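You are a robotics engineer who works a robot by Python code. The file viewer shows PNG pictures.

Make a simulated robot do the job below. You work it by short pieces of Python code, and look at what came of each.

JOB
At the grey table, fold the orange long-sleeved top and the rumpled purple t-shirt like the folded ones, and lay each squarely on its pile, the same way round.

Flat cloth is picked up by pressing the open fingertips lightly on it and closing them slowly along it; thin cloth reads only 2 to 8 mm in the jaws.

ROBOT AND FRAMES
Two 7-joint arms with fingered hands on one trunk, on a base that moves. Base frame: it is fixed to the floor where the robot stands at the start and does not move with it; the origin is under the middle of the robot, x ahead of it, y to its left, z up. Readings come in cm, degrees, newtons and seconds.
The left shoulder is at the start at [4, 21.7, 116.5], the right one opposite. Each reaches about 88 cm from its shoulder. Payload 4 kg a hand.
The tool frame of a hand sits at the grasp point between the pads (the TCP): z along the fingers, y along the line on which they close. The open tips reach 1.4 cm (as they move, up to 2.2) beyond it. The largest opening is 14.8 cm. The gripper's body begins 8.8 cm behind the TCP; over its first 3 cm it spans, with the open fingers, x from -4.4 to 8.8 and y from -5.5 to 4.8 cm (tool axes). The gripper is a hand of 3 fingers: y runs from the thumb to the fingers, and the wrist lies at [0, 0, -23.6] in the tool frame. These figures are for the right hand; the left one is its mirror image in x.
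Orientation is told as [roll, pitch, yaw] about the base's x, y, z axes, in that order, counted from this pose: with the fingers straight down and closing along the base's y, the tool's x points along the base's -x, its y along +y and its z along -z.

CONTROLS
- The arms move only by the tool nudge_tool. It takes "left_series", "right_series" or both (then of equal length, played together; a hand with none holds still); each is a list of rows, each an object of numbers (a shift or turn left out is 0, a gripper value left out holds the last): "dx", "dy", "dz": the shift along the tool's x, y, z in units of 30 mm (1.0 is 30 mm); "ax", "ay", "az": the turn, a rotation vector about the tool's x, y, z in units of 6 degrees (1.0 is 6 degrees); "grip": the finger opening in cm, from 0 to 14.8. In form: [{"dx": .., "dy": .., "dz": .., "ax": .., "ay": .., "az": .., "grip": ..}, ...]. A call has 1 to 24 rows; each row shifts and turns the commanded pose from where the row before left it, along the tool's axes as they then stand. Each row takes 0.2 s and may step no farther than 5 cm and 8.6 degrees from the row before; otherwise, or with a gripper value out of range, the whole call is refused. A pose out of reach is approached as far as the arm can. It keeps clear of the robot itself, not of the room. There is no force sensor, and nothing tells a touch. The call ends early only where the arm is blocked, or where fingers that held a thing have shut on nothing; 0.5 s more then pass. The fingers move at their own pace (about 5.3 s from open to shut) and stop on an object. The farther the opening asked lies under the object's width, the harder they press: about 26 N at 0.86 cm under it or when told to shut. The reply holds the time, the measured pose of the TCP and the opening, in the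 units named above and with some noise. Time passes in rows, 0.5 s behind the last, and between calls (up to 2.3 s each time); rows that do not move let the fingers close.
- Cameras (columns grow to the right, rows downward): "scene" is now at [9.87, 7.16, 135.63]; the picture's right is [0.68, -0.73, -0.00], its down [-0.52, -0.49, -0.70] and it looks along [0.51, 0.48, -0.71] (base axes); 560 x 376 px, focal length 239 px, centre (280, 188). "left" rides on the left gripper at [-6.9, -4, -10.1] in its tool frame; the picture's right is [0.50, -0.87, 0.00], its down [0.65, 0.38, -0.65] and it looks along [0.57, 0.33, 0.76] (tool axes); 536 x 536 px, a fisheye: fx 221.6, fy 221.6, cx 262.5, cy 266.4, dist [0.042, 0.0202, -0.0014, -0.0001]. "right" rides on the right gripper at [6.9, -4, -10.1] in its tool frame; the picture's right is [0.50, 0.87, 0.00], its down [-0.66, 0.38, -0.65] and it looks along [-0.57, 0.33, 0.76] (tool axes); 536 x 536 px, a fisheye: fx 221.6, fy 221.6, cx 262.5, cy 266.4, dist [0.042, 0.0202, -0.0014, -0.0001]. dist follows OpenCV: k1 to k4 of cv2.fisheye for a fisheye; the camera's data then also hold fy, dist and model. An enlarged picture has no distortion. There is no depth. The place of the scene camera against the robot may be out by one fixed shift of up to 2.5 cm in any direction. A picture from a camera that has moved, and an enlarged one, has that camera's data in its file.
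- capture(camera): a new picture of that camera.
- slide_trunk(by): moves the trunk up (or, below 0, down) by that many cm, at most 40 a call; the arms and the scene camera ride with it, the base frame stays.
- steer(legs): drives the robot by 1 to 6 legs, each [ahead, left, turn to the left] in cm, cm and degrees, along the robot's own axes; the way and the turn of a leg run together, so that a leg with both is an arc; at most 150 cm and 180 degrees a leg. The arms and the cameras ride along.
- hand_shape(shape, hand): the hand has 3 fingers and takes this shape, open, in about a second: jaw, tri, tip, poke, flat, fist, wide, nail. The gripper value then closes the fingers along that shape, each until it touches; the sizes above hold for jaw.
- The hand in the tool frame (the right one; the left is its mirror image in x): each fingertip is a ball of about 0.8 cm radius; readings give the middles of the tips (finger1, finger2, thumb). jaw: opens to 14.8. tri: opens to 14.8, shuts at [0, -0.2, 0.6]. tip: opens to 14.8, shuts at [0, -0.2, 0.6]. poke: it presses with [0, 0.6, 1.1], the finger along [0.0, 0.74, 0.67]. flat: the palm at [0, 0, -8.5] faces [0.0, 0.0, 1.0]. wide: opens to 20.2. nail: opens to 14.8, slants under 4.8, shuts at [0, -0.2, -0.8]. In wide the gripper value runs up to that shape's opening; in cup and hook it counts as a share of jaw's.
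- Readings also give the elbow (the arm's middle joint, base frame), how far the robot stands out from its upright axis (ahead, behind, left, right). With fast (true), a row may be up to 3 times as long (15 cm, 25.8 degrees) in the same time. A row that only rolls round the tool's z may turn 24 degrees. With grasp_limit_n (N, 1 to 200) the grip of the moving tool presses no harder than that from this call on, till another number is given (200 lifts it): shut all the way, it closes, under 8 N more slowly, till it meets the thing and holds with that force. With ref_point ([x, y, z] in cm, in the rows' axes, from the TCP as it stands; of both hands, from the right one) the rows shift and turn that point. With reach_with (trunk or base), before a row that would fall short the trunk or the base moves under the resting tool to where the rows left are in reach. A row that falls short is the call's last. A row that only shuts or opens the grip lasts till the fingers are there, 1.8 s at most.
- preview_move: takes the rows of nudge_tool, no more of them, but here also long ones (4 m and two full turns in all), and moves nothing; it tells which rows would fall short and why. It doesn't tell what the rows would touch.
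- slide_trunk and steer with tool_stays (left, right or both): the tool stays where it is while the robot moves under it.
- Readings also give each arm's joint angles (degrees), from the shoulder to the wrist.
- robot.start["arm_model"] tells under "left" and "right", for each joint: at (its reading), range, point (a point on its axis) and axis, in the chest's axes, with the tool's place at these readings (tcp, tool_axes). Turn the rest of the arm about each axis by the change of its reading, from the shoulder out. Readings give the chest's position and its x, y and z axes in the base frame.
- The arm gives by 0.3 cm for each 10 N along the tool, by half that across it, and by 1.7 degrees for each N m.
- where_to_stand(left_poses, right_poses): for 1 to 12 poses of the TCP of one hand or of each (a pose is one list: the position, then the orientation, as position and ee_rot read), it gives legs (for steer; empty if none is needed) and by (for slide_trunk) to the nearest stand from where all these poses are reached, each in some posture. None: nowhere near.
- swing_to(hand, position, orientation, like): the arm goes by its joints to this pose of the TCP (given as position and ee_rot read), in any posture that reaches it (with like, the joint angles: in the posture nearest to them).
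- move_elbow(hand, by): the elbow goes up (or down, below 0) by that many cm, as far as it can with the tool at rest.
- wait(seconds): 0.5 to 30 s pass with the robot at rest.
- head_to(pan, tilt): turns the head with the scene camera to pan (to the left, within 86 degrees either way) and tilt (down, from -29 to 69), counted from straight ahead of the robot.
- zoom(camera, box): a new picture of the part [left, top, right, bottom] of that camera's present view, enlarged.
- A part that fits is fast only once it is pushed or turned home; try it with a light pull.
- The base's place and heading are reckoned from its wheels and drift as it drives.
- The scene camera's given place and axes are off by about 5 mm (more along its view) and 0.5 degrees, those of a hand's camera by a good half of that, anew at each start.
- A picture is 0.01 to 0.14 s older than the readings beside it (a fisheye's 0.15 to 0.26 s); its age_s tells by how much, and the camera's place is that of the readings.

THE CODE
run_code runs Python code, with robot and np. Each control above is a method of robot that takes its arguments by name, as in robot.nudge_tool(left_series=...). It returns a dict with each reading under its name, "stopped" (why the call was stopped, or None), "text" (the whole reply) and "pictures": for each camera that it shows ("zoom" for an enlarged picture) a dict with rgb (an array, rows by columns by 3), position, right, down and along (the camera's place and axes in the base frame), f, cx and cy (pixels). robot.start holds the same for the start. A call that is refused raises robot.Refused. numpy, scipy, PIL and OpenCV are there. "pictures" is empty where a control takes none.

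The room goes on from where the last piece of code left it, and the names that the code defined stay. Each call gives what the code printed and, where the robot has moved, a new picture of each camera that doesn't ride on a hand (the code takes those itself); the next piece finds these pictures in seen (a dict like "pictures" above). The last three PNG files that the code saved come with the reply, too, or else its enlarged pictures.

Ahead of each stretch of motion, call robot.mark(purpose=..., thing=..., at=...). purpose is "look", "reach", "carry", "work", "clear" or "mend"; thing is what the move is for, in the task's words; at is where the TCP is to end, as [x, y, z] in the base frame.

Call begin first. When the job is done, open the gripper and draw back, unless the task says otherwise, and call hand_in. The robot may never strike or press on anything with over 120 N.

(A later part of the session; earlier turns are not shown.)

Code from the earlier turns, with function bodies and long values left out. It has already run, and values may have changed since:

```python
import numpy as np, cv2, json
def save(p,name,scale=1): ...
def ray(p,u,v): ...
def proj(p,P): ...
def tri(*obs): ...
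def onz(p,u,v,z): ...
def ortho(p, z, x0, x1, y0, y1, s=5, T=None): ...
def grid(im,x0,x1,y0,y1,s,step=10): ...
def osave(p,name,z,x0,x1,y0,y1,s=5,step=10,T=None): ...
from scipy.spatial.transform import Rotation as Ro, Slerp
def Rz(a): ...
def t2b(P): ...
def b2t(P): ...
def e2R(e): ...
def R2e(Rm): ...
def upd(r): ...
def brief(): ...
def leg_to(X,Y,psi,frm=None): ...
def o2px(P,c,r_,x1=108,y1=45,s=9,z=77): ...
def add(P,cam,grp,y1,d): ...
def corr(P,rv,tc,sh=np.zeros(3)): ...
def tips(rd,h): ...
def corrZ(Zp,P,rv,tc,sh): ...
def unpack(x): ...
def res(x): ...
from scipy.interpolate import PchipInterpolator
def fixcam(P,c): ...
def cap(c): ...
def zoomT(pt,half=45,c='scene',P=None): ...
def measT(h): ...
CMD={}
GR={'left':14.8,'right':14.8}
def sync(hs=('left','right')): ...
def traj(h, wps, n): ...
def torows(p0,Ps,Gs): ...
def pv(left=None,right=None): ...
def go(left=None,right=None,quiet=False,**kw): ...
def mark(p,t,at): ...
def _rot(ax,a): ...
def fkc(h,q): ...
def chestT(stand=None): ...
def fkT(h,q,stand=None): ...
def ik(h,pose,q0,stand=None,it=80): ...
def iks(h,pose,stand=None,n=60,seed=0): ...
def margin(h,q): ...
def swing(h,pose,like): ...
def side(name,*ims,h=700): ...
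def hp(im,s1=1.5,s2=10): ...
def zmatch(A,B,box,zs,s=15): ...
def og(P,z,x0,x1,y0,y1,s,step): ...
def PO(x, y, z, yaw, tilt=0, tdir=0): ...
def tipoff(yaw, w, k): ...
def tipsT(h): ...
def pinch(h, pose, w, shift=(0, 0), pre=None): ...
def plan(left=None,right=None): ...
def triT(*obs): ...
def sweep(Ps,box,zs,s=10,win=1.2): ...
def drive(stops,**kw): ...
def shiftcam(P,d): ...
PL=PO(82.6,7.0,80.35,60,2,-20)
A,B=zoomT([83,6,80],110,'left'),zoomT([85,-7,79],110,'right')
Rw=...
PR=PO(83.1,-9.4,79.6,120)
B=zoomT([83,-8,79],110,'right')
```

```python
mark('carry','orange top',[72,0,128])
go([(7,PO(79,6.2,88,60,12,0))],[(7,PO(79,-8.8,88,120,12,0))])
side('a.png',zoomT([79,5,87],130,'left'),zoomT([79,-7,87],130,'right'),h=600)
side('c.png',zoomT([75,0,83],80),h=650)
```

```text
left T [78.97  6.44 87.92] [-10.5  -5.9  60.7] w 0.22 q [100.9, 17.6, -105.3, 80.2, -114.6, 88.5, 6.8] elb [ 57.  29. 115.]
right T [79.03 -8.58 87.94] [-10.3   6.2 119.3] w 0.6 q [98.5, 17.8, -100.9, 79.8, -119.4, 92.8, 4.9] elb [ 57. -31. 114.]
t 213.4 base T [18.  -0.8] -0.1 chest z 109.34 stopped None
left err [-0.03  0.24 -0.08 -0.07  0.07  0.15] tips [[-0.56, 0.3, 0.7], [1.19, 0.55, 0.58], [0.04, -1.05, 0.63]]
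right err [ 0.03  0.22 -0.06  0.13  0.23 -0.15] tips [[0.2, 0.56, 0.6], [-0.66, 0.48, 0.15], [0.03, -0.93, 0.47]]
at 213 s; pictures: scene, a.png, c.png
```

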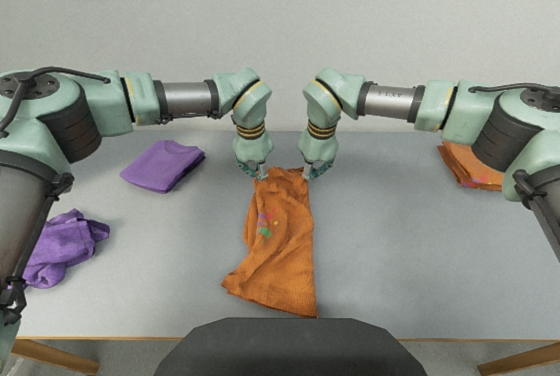

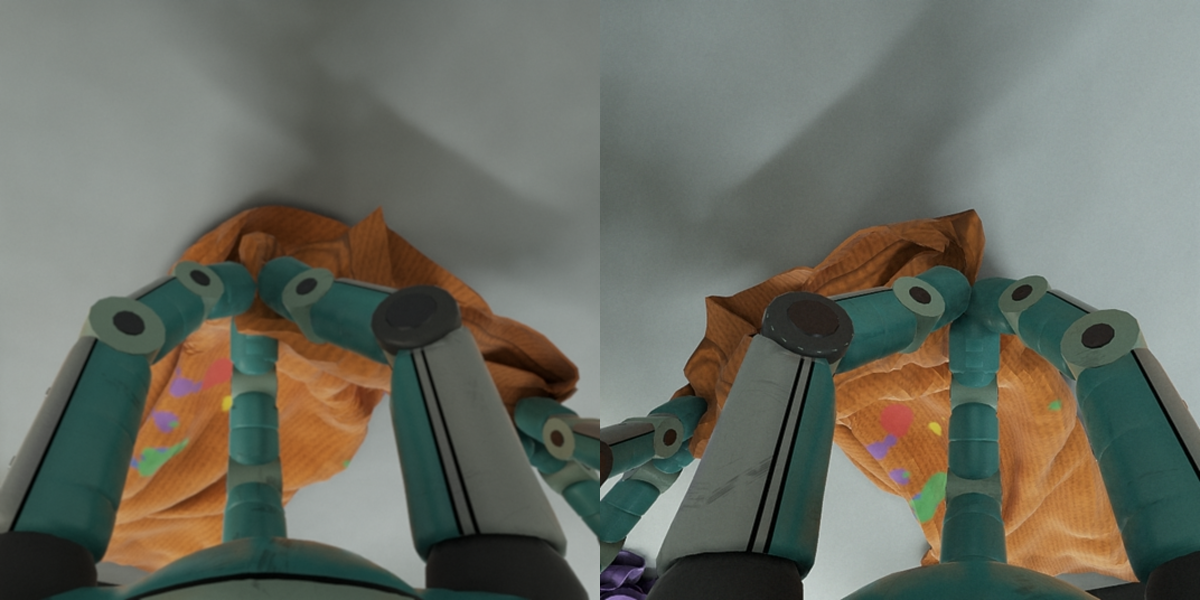

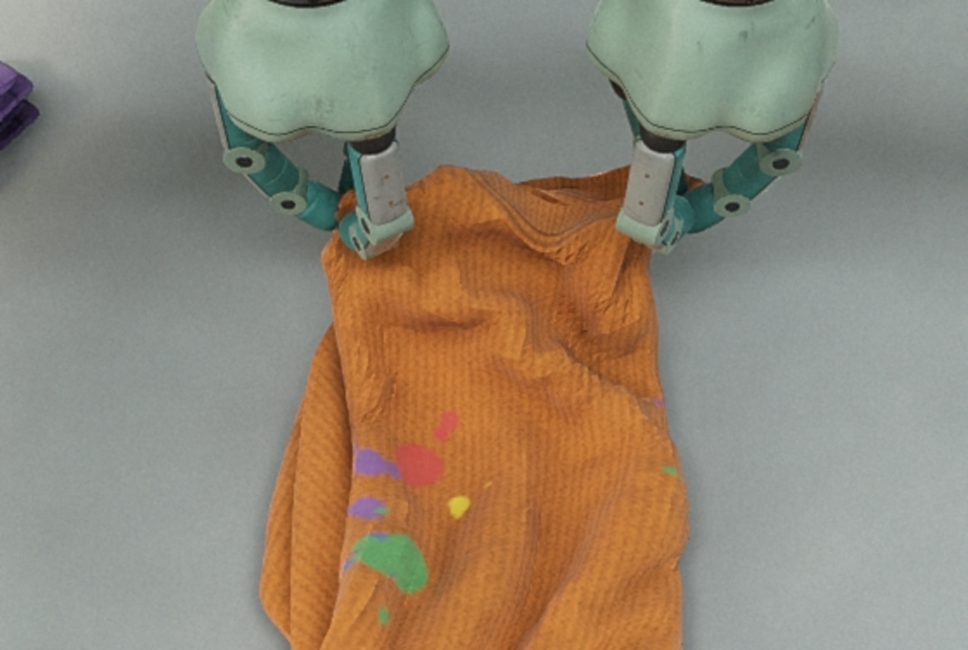

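```python
Lw=[(8,PO(72,6.3,102,60,30,0)),(16,PO(69,6.4,117,60,50,0))]
Rw=[(8,PO(72,-8.9,102,120,30,0)),(16,PO(69,-9.0,117,120,50,0))]
r=pv(Lw,Rw)
if 'every row' in r['text']:
    go(Lw,Rw)
    def trunk(by,**kw):
        r=upd(robot.slide_trunk(by=by,**kw)); old=dict(CMD); sync()
        for h in CMD: CMD[h][5]+=360*np.round((old[h][5]-CMD[h][5])/360)
        brief(); return r
    trunk(10)
    side('a.png',cap('left'),cap('right'))
    side('c.png',zoomT([69,0,102],200),h=850)
```

```text
left max step 2.6 max turn 3.3
right max step 2.6 max turn 3.3
every row is in reach
left fingertips at the last pose, as now bent (base frame): [[60.1, 35.5, 116.4], [60.0, 34.0, 115.7], [61.1, 34.7, 117.2]]
right fingertips at the last pose, as now bent (base frame): [[66.8, 20.4, 116.3], [65.8, 20.9, 116.3], [67.0, 21.5, 117.3]]
left T [ 68.94   6.75 116.87] [-46.  -22.2  69.7] w 0.22 q [134.7, 27.0, -97.4, 118.2, -130.1, 100.6, 31.3] elb [ 46.  34. 133.]
right T [ 69.07  -8.68 117.02] [-45.8  22.5 110.2] w 0.59 q [131.7, 26.6, -93.5, 117.4, -133.4, 105.4, 28.1] elb [ 47. -36. 132.]
t 217.1 base T [18.  -0.8] -0.1 chest z 109.33 stopped None
left err [-0.06  0.35 -0.13 -0.1   0.32  0.06] tips [[-0.56, 0.3, 0.7], [1.19, 0.55, 0.58], [0.04, -1.05, 0.63]]
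right err [ 0.07  0.32  0.02  0.1  -0.02 -0.16] tips [[0.2, 0.56, 0.6], [-0.66, 0.48, 0.15], [0.03, -0.93, 0.47]]
left T [ 69.01   6.76 126.7 ] [-46.  -22.2  69.7] w 0.22 q [134.4, 27.0, -97.1, 118.4, -130.5, 100.9, 31.3] elb [ 47.  35. 143.]
right T [ 69.09  -8.66 126.82] [-45.8  22.5 110.3] w 0.59 q [131.4, 26.6, -93.2, 117.7, -133.7, 105.9, 28.1] elb [ 48. -36. 142.]
t 219.1 base T [18.  -0.8] -0.1 chest z 119.28 stopped None
at 220 s; pictures: scene, a.png, c.png
```

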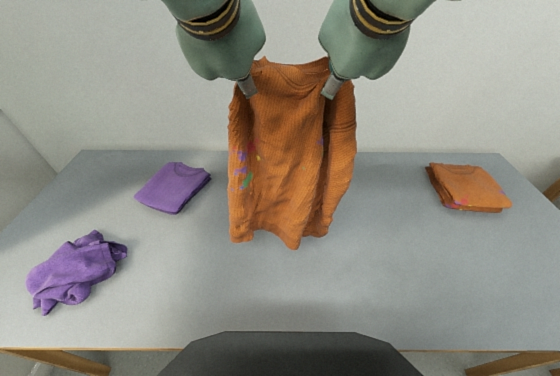

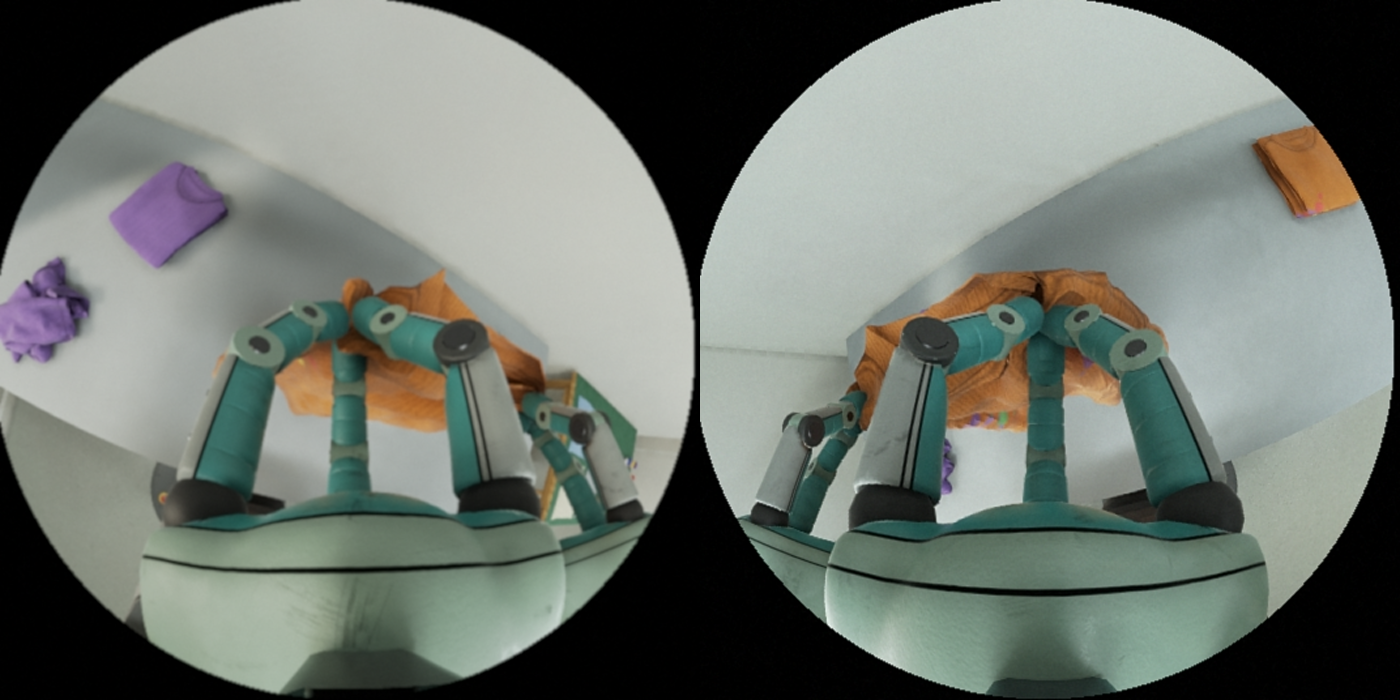

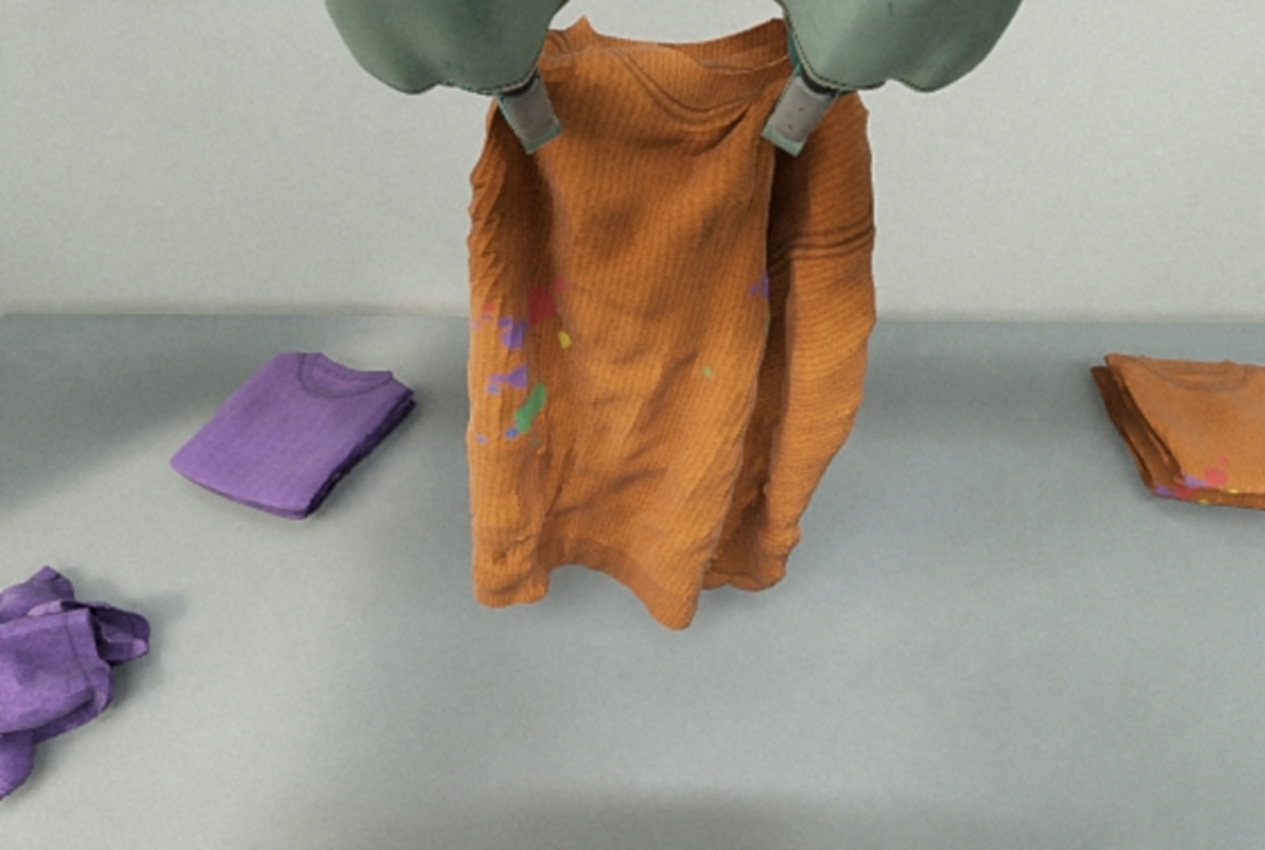

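```python
def vview(P,X,y0,y1,z0,z1,s=12,step=5):
    T=lambda Q:t2b(np.stack([np.full_like(Q[...,0],X),Q[...,1],Q[...,0]],-1))
    return grid(ortho(P,0,z0,z1,y0,y1,s,T),z0,z1,y0,y1,s,step)
V0=vview(zoomT([69,0,102],200),70,-25,25,74,134)
def twist(h,a,pos=None):
    Rm=Rz(np.radians(a))@e2R(CMD[h][3:]); e=R2e(Rm); e[2]+=360*np.round((CMD[h][5]+a-e[2])/360)
    return [*(CMD[h][:3] if pos is None else pos),*e]
Lw=[(10,twist('left',-30,[69,6.6,126.8]))]; Rw=[(10,twist('right',60,[69,-8.8,126.8]))]
r=pv(Lw,Rw)
if 'every row' in r['text']:
    mark('mend','orange top, swing sleeve behind',[69,-8.8,126.8])
    go(Lw,Rw)
    side('a.png',cap('left'),cap('right'))
    side('c.png',V0,vview(zoomT([69,0,102],200),70,-25,25,74,134),h=720)
```

```text
left max step 0.0 max turn 4.1
right max step 0.0 max turn 8.2
every row is in reach
left fingertips at the last pose, as now bent (base frame): [[60.5, 35.2, 126.4], [59.7, 34.0, 125.7], [61.0, 34.0, 127.2]]
right fingertips at the last pose, as now bent (base frame): [[66.8, 20.8, 126.2], [66.0, 20.2, 126.2], [66.0, 21.5, 127.2]]
left T [ 68.97   6.56 126.93] [-45.9 -22.   39.8] w 0.22 q [125.1, 40.8, -87.8, 118.6, -117.1, 79.9, 3.9] elb [ 46.  42. 136.]
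right T [ 68.96  -8.81 126.84] [-45.7  22.6 170.4] w 0.56 q [111.6, 45.3, -75.5, 106.5, -93.6, 75.0, -42.6] elb [ 48. -47. 130.]
t 224.9 base T [18.  -0.8] -0.1 chest z 119.27 stopped None
left err [-0.03 -0.04  0.13  0.1   0.2   0.1 ] tips [[-0.56, 0.3, 0.7], [1.02, 0.49, 0.62], [0.04, -1.05, 0.63]]
right err [-0.04 -0.01  0.04  0.1   0.1   0.1 ] tips [[0.11, 0.48, 0.68], [-0.8, 0.52, 0.13], [0.03, -0.93, 0.47]]
at 225 s; pictures: scene, a.png, c.png
```

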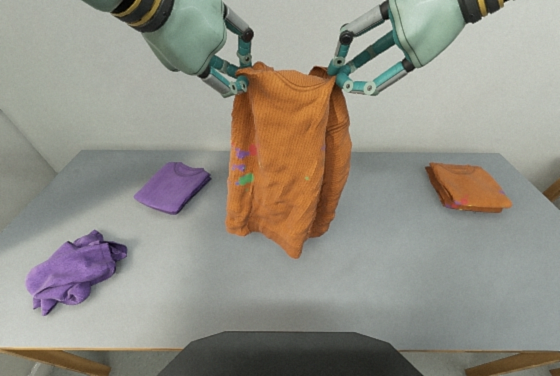

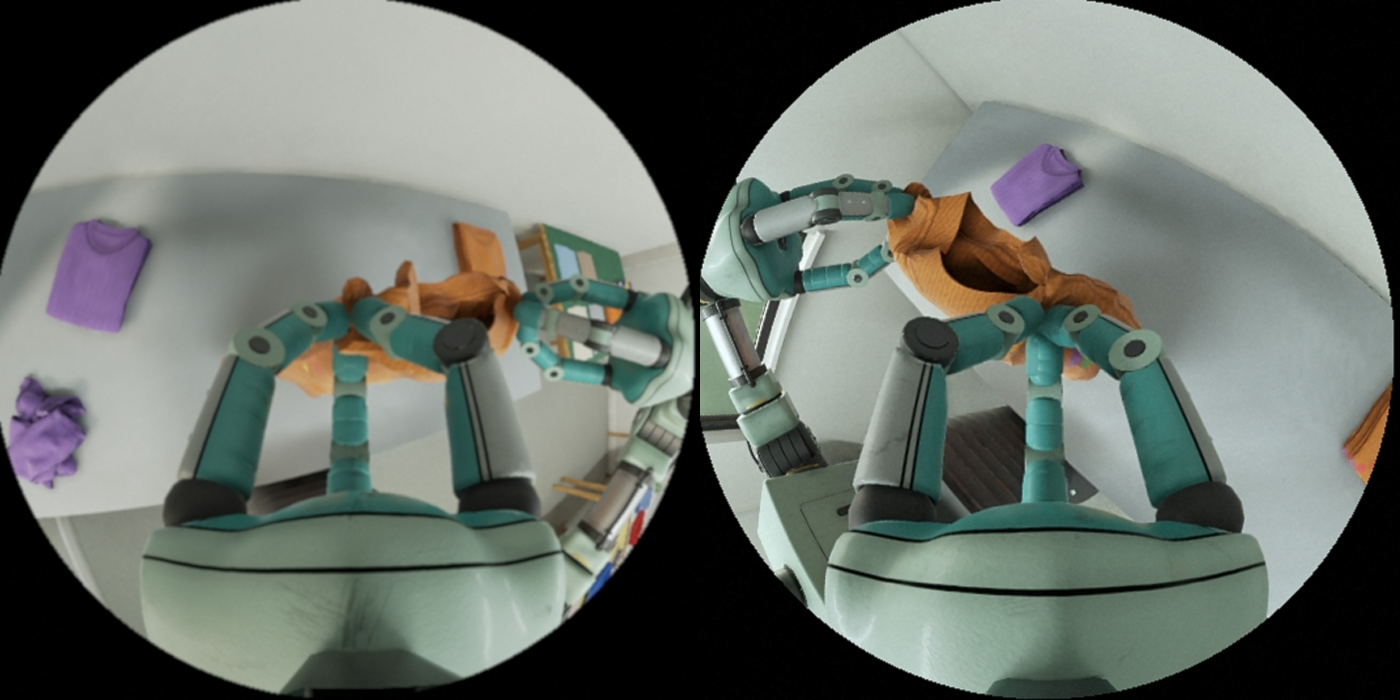

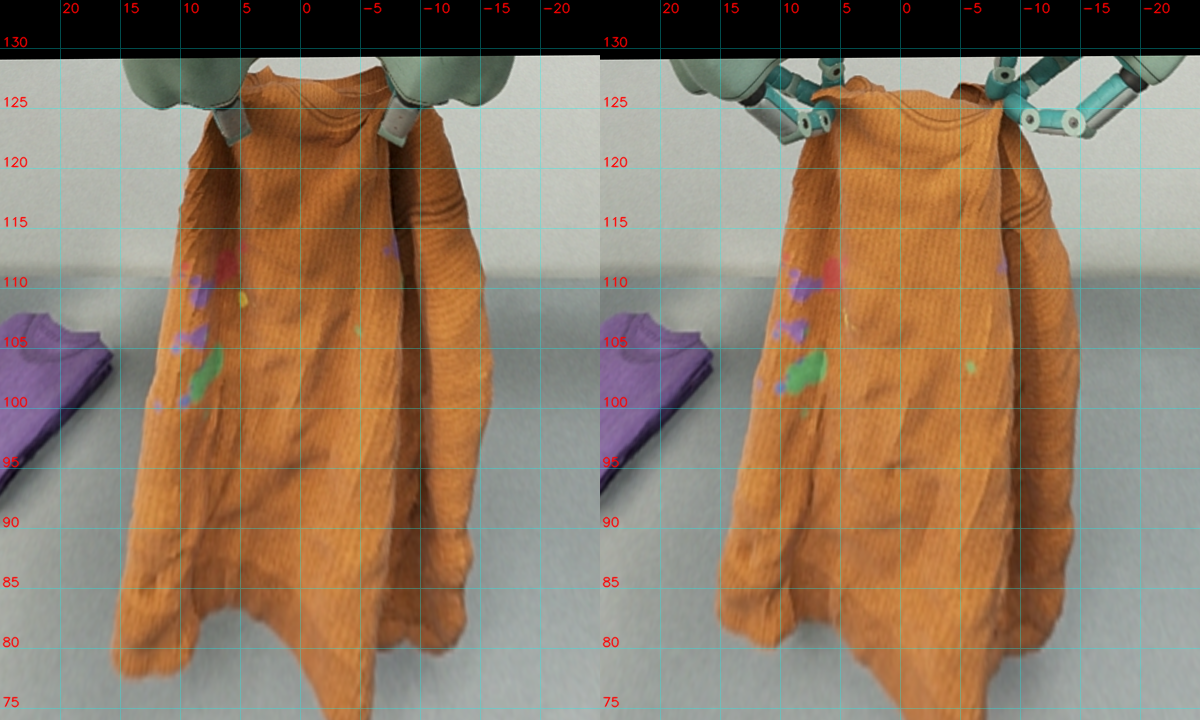

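```python
brief()
def pair(cx,cy,z,ang,sep):
    a=np.radians(ang+90); d=np.array([np.cos(a),np.sin(a)])*sep/2
    return [cx+d[0],cy+d[1],z],[cx-d[0],cy-d[1],z]
Lw=[];Rw=[]
for t,cx,cy,z,ang,lo,ro in [(6,68,-9,127,-30,(10,55,-45),(160,50,40)),(12,66.5,-20,127,-62,(-10,62,-65),(135,50,15)),(18,65.5,-28,126,-90,(-30,68,-82),(110,45,0)),
                            (28,65.5,-10,104,-90,(-30,45,-82),(105,35,30)),(40,65.5,17,82,-90,(-25,8,-82),(100,25,75))]:
    a,b=pair(cx,cy,z,ang,15.3); Lw.append((t,PO(*a,*lo))); Rw.append((t,PO(*b,*ro)))
r=pv(Lw,Rw)
```

```text
left T [ 68.97   6.56 126.93] [-45.9 -22.   39.8] w 0.22 q [125.1, 40.8, -87.8, 118.6, -117.1, 79.9, 3.9] elb [ 46.  42. 136.]
right T [ 68.96  -8.81 126.84] [-45.7  22.6 170.4] w 0.56 q [111.6, 45.3, -75.5, 106.5, -93.6, 75.0, -42.6] elb [ 48. -47. 130.]
t 224.9 base T [18.  -0.8] -0.1 chest z 119.27 stopped None
left max step 3.9 max turn 4.2
right max step 3.9 max turn 4.9
right hand would fall short: row 14, 15, 16, 17, 18, 19 (row 14: joint 4 at its end (1 is at the shoulder); short by 0.6 cm and 0.0 degrees; another posture of the arm reaches the last pose; with reach_with the robot looks for a place from which the rows are in reach)
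left fingertips at the last pose, as now bent (base frame): [[60.0, 46.3, 81.5], [58.4, 46.4, 81.4], [59.5, 44.9, 81.7]]
right fingertips at the last pose, as now bent (base frame): [[45.2, 39.2, 81.3], [44.7, 39.7, 82.1], [46.3, 40.0, 81.7]]
at 225 s; pictures: scene
```

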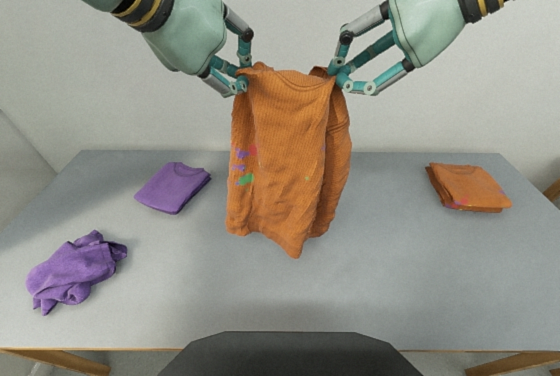

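```python
Lw=[];Rw=[]
for t,cx,cy,z,ang,lo,ro in [(6,68,-9,127,-30,(10,55,-45),(160,42,40)),(12,66.5,-20,127,-62,(-10,62,-65),(135,32,20)),(18,65.5,-28,125,-90,(-30,68,-82),(110,22,15)),
                            (28,65.5,-9,104,-90,(-30,45,-82),(105,15,55)),(40,65.5,17,82,-90,(-25,8,-82),(100,22,80))]:
    a,b=pair(cx,cy,z,ang,15.3); Lw.append((t,PO(*a,*lo))); Rw.append((t,PO(*b,*ro)))
r=pv(Lw,Rw)
if 'every row' in r['text']:
    mark('mend','orange top, lay it down back up',[73,17,82])
    go(Lw[:3],Rw[:3])
    side('a.png',cap('left'),cap('right'))
    side('c.png',zoomT([65,-28,102],200),h=850)
```

```text
left max step 3.8 max turn 4.2
right max step 3.8 max turn 5.3
every row is in reach
left fingertips at the last pose, as now bent (base frame): [[60.0, 46.3, 81.5], [58.4, 46.4, 81.4], [59.5, 44.9, 81.7]]
right fingertips at the last pose, as now bent (base frame): [[45.2, 39.2, 81.3], [44.8, 39.7, 82.1], [46.3, 40.0, 81.6]]
STOPPED stopped in row 18 (right hand): the held thing left the tool; the commanded pose is now the measured one
time_s: 230.0
left_position: [78.17, 4.74, 125.04]
left_ee_rot: [-62.6, -34.8, 15.9]
left_width: 0.23
left_shape: jaw
left_fingertips: [[-0.56, 0.3, 0.7], [1.02, 0.49, 0.62], [0.04, -1.05, 0.63]]
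left_joint angles: [97.0, -0.4, -71.2, 69.3, -88.1, 50.6, -66.9]
left_elbow: [45.7, 40.0, 124.8]
right_position: [64.27, -1.67, 125.05]
right_ee_rot: [-21.8, 2.0, 134.3]
right_width: 0.0
right_shape: jaw
right_fingertips: [[0.38, 0.5, 0.65], [-0.87, 0.33, 0.73], [0.01, -0.73, 0.71]]
right_joint angles: [137.0, 58.5, -91.0, 117.4, -106.8, 120.3, 1.2]
right_elbow: [55.1, -32.4, 135.1]
left joints allow 
left T [ 73.1  -28.1  125.04] [-62.6 -34.8  -8.6] w 0.23 q [97.0, -0.4, -71.2, 69.3, -88.1, 50.6, -66.9] elb [ 58.  17. 125.]
right T [ 57.79 -28.17 125.05] [-21.8   2.  109.8] w 0.0 q [137.0, 58.5, -91.0, 117.4, -106.8, 120.3, 1.2] elb [ 37. -52. 135.]
t 230.0 base T [18.  -0.8] -0.1 chest z 119.26 stopped stopped in row 18 (right hand): the held thing left the tool; the commanded pose is now the measured one
left err [0. 0. 0. 0. 0. 0.] tips [[-0.56, 0.3, 0.7], [1.02, 0.49, 0.62], [0.04, -1.05, 0.63]]
right err [0. 0. 0. 0. 0. 0.] tips [[0.38, 0.5, 0.65], [-0.87, 0.33, 0.73], [0.01, -0.73, 0.71]]
at 231 s; pictures: scene, a.png, c.png
```

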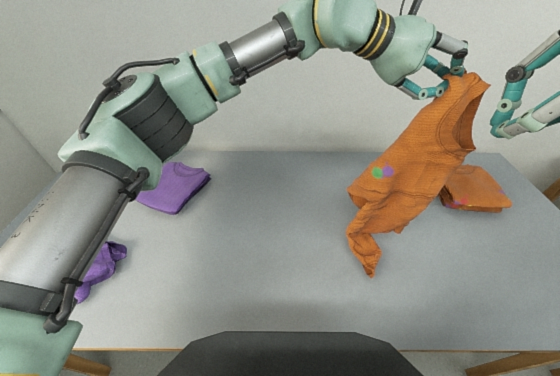

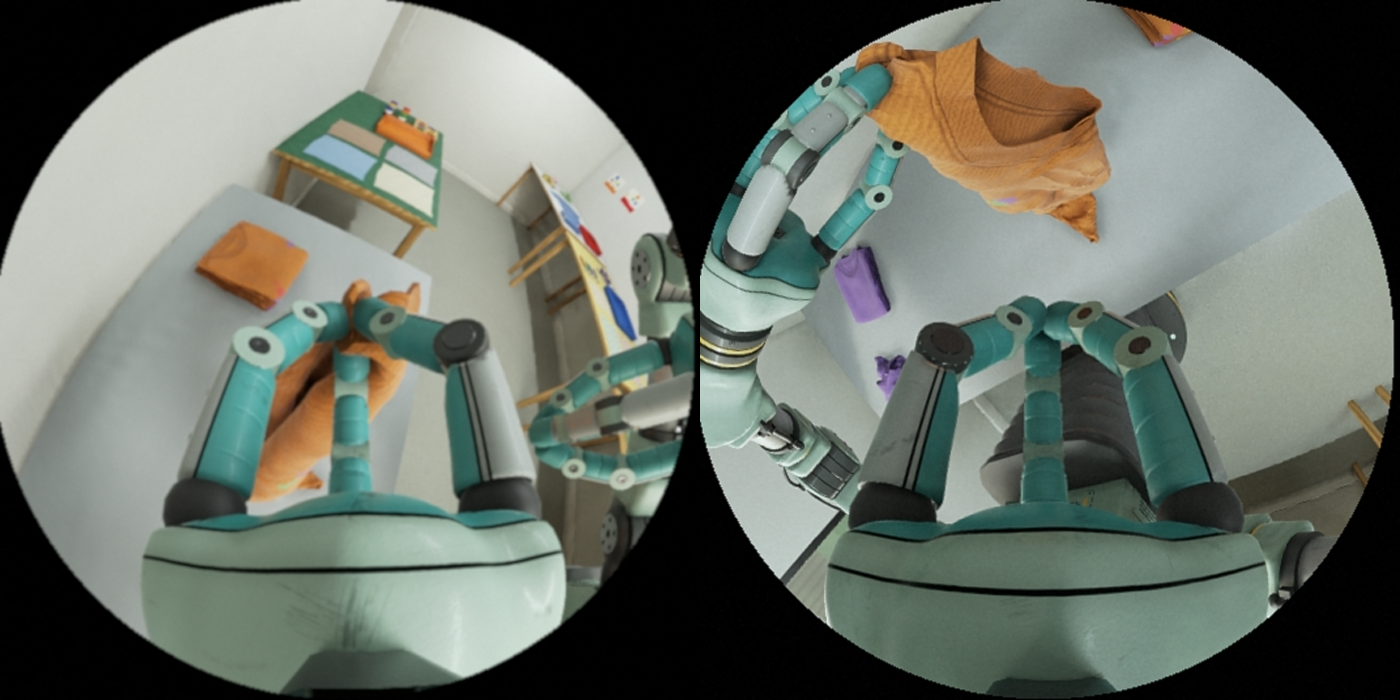

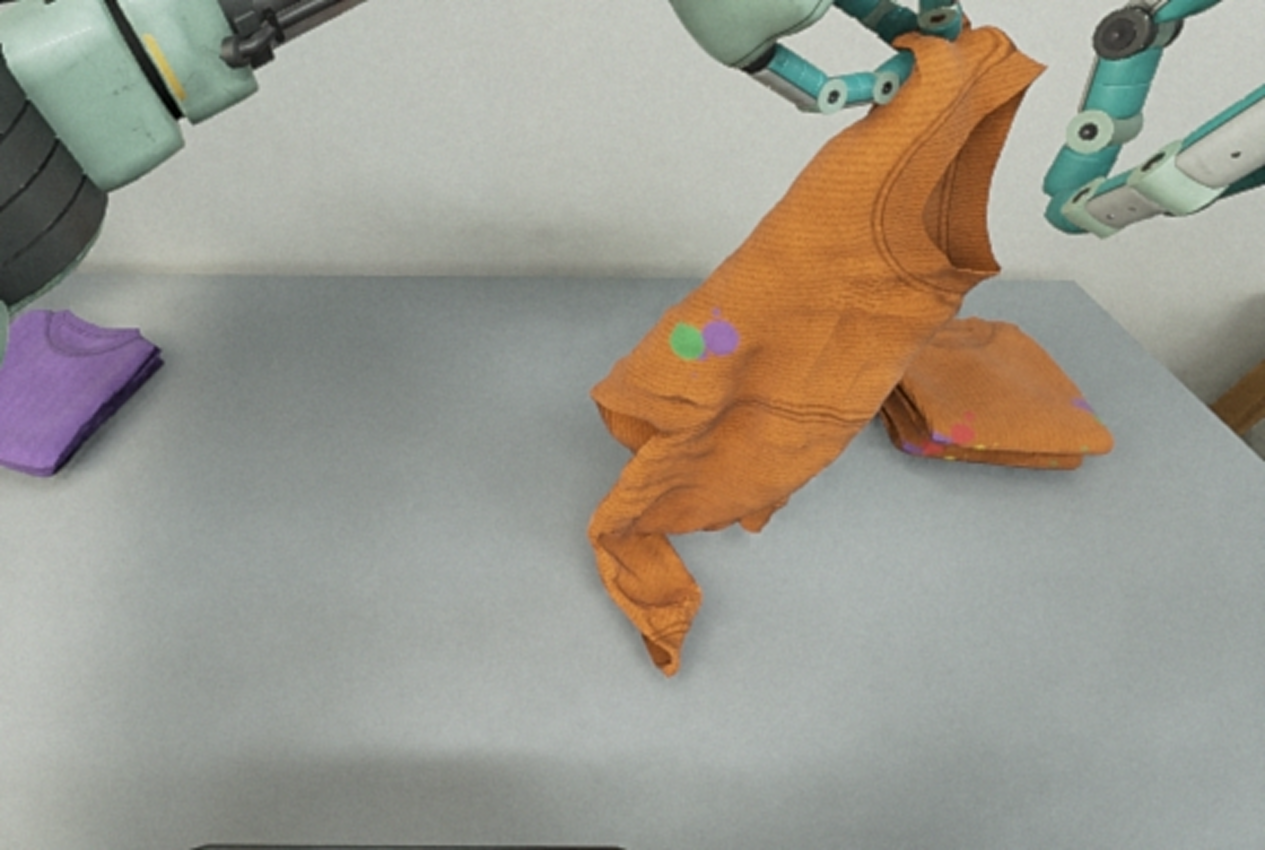

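```python
def POZ(x,y,z,zdir,ydir):
    zt=np.array(zdir,float); zt/=np.linalg.norm(zt); yt=np.array(ydir,float); yt-=zt*(yt@zt); yt/=np.linalg.norm(yt)
    return np.array([x,y,z,*R2e(np.stack([np.cross(yt,zt),yt,zt],1))])
# interpolate turns as rotations (no Euler trouble near the horizontal)
from scipy.spatial.transform import RotationSpline
def traj(h,wps,n):
    t=[0]+[w[0] for w in wps]; V=np.array([CMD[h].copy()]+[np.array(w[1],float) for w in wps])
    tt=[-1.5]+t+[t[-1]+1.5]; ks=np.minimum(np.arange(1,n+1),t[-1])
    pos=PchipInterpolator(tt,np.vstack([V[:1,:3],V[:,:3],V[-1:,:3]]))(ks)
    Qs=Ro.from_matrix(np.array([e2R(v[3:]) for v in V])).as_quat()
    for i in range(1,len(Qs)):
        if Qs[i]@Qs[i-1]<0: Qs[i]*=-1
    q=PchipInterpolator(tt,np.vstack([Qs[:1],Qs,Qs[-1:]]))(ks)
    import warnings
    with warnings.catch_warnings():
        warnings.simplefilter('ignore'); E=np.array([R2e(m) for m in Ro.from_quat(q).as_matrix()])
    tg=[0]+[w[0] for w in wps if len(w)>2 and w[2] is not None]; gg=[GR[h]]+[w[2] for w in wps if len(w)>2 and w[2] is not None]
    Gs=np.interp(np.arange(1,n+1),tg,gg) if len(tg)>1 else [None]*n
    return np.hstack([pos,E]),Gs
GR['right']=0
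Lw=[(8,PO(70,-12,129,15,55,-45)),(18,PO(68,4,131,55,45,-5))]
Rw=[(1,list(CMD['right']),8),(8,PO(59,-31,120,105,35,60),8),(18,PO(63,-24,108,90,70,90),8)]
r=pv(Lw,Rw)
if 'every row' in r['text']:
    mark('mend','orange top, take the free shoulder',[63,-24,108])
    go(Lw,Rw)
    side('a.png',cap('left'),cap('right'))
    side('c.png',zoomT([68,0,106],200),h=850)
```

```text
left max step 2.8 max turn 7.2
right max step 2.0 max turn 6.5
every row is in reach
left fingertips at the last pose, as now bent (base frame): [[60.3, 32.7, 130.4], [60.1, 31.2, 129.8], [61.3, 31.8, 131.2]]
right fingertips at the last pose, as now bent (base frame): [[66.6, 4.5, 107.4], [66.6, 5.0, 108.7], [67.7, 5.2, 107.8]]
left T [ 67.94   4.09 131.  ] [-40.9 -20.5  62.6] w 0.24 q [138.4, 24.6, -94.9, 108.3, -117.8, 98.4, 19.9] elb [ 45.  33. 145.]
right T [ 63.03 -23.96 108.05] [  0.1 -69.8  89.9] w 8.06 q [87.3, 70.9, -91.7, 98.9, -42.7, 73.4, -14.5] elb [ 37. -56. 119.]
t 237.9 base T [18.  -0.8] -0.1 chest z 119.27 stopped None
left err [-0.06  0.09  0.   -0.01  0.2  -0.19] tips [[-0.56, 0.3, 0.7], [1.02, 0.49, 0.62], [0.04, -1.05, 0.63]]
right err [ 0.03  0.04  0.05  0.1   0.2  -0.1 ] tips [[4.23, 2.41, 0.68], [-4.19, 2.37, 0.51], [-0.07, -4.8, 0.66]]
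at 239 s; pictures: scene, a.png, c.png
```

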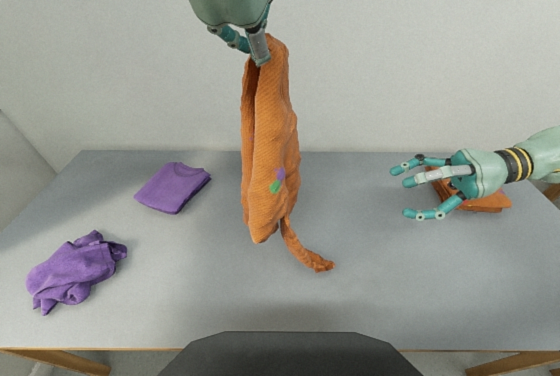

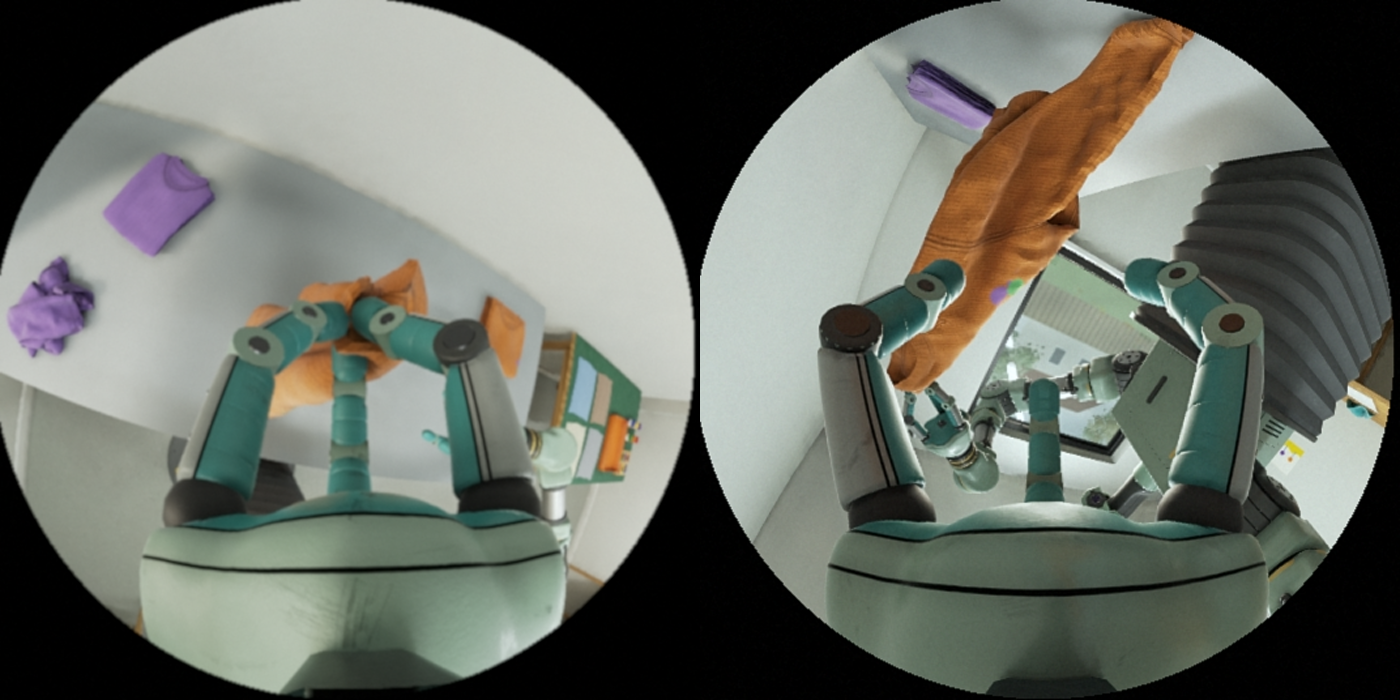

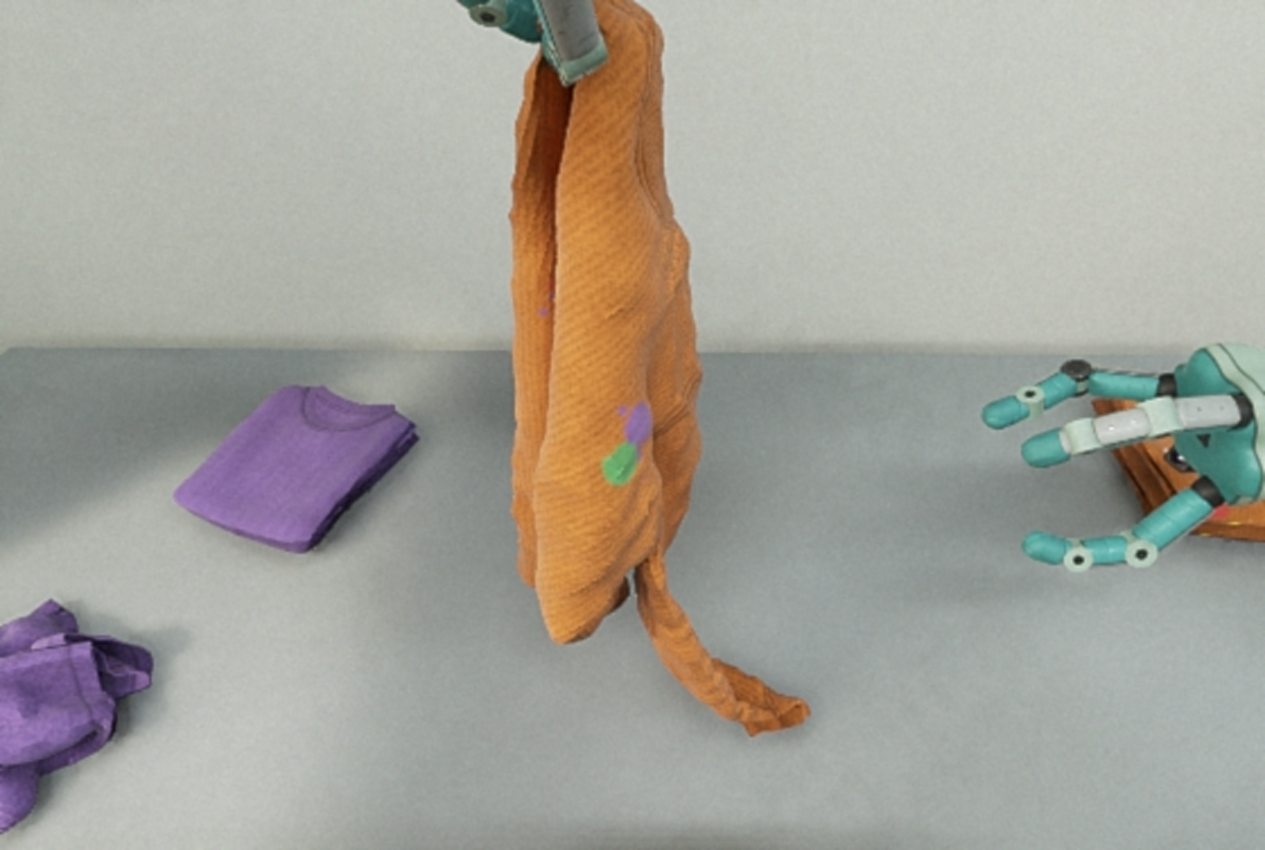

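```python
Zr=zoomT([72,0,110],100,'right'); Zs=zoomT([71,0,112],80)
side('a.png',Zr,Zs,h=750)
print(np.asarray(Zr['rgb']).shape,np.asarray(Zs['rgb']).shape)
```

```text
(536, 536, 3) (376, 560, 3)
at 239 s; pictures: a.png
```

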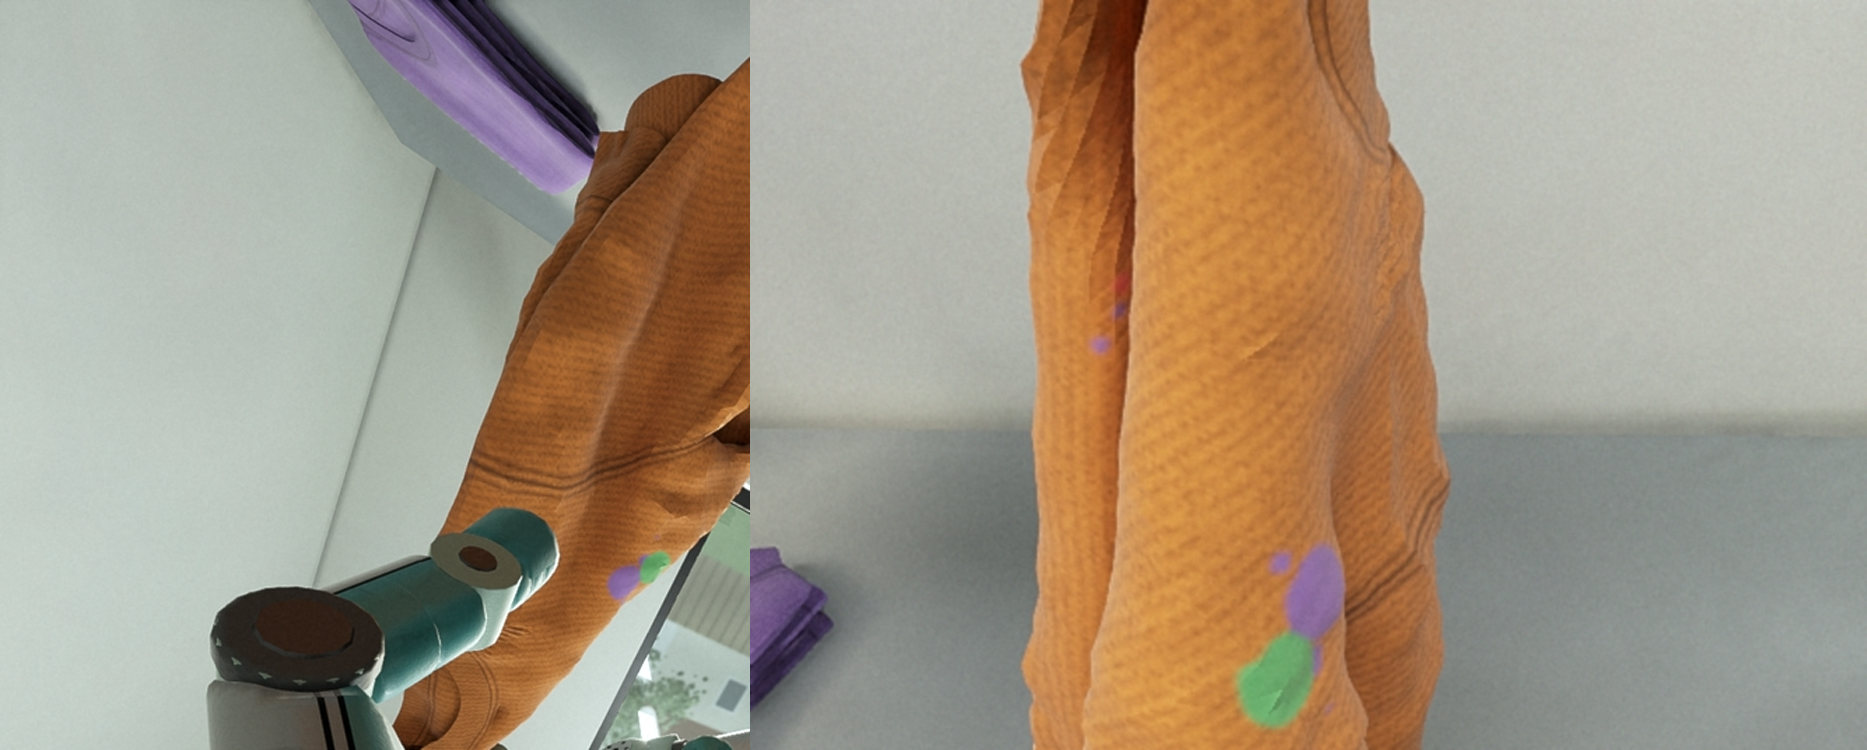

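```python
def px(P,u,v,h,off=0): k=np.asarray(P['rgb']).shape[0]/h; return (P,(u-off)*k,v*k)
def epi(P1,u,v,P2,h,off=0,ds=np.arange(15,70,3.)):
    o,d=ray(P1,u,v); k=h/np.asarray(P2['rgb']).shape[0]
    for t in ds:
        uu,vv=proj(P2,o+d*t); print(b2t(o+d*t).round(1),round(float(uu)*k+off),round(float(vv)*k))
print(triT(px(Zr,472,468,750),px(Zs,1447,487,750,750)))
print(triT(px(Zr,570,490,750),px(Zs,1415,557,750,750)))
print(triT(px(Zr,624,582,750),px(Zs,1315,592,750,750)))
print(triT(px(Zr,654,567,750),px(Zs,1275,680,750,750)))
print(triT(px(Zr,475,655,750),px(Zs,1388,160,750,750)))
epi(*px(Zr,472,468,750),Zs,750,750,np.arange(30,50,2.))
```

```text
(array([ 71.8,  -4.5, 108.4]), [0.87, 0.87])
(array([ 67.5,  -3.1, 108. ]), [0.08, 0.08])
(array([ 62. ,  -0.2, 111.9]), [0.15, 0.15])
(array([ 60.5,   0.9, 110.2]), [0.14, 0.14])
(array([ 68.9,  -1.9, 120. ]), [0.11, 0.11])
[ 71.9  -6.7 108.8] 1526 446
[ 72.3  -4.8 109.1] 1462 432
[ 72.6  -2.8 109.3] 1399 419
[ 73.   -0.9 109.6] 1336 405
[ 73.3   1.1 109.8] 1273 391
[ 73.7   3.1 110.1] 1211 378
[ 74.    5.  110.3] 1148 364
[ 74.4   7.  110.6] 1086 351
[ 74.7   8.9 110.8] 1023 337
[ 75.1  10.9 111.1] 961 324
at 239 s; pictures: none, as the robot has not moved
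```

```python
Lw=[(12,twist('left',-68,[70,3,131]))]
Rw=[(12,PO(69,-19,110,100,78,105),7)]
r=pv(Lw,Rw)
if 'every row' in r['text']:
    go(Lw,Rw)
    Zr=zoomT([67,-4,110],110,'right'); Zs=zoomT([67,-5,111],80)
    side('a.png',Zr,Zs,h=750)
    side('b.png',cap('left'),cap('right'),h=600)
```

```text
left max step 0.3 max turn 8.1
right max step 0.9 max turn 1.9
every row is in reach
left fingertips at the last pose, as now bent (base frame): [[63.1, 32.0, 130.4], [61.6, 31.6, 129.8], [62.6, 30.8, 131.2]]
right fingertips at the last pose, as now bent (base frame): [[68.7, 9.4, 106.0], [68.1, 11.3, 114.2], [74.0, 14.8, 109.5]]
left T [ 69.98   3.23 130.98] [-40.9 -20.8  -5.3] w 0.24 q [117.3, 34.8, -78.8, 87.1, -82.3, 86.0, -67.2] elb [ 50.  39. 134.]
right T [ 69.05 -18.99 110.04] [ 22.5 -77.   81.9] w 7.1 q [85.8, 50.1, -90.3, 72.2, -43.4, 98.6, -28.0] elb [ 48. -49. 117.]
t 242.3 base T [18.  -0.8] -0.1 chest z 119.27 stopped None
left err [-0.02  0.23 -0.02 -0.01 -0.1  -0.09] tips [[-0.56, 0.3, 0.7], [1.02, 0.49, 0.62], [0.04, -1.05, 0.63]]
right err [ 0.05  0.01  0.04  0.2   0.01 -0.28] tips [[3.74, 2.21, 0.62], [-3.73, 2.19, 0.6], [-0.01, -4.35, 0.58]]
at 243 s; pictures: scene, a.png, b.png
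```

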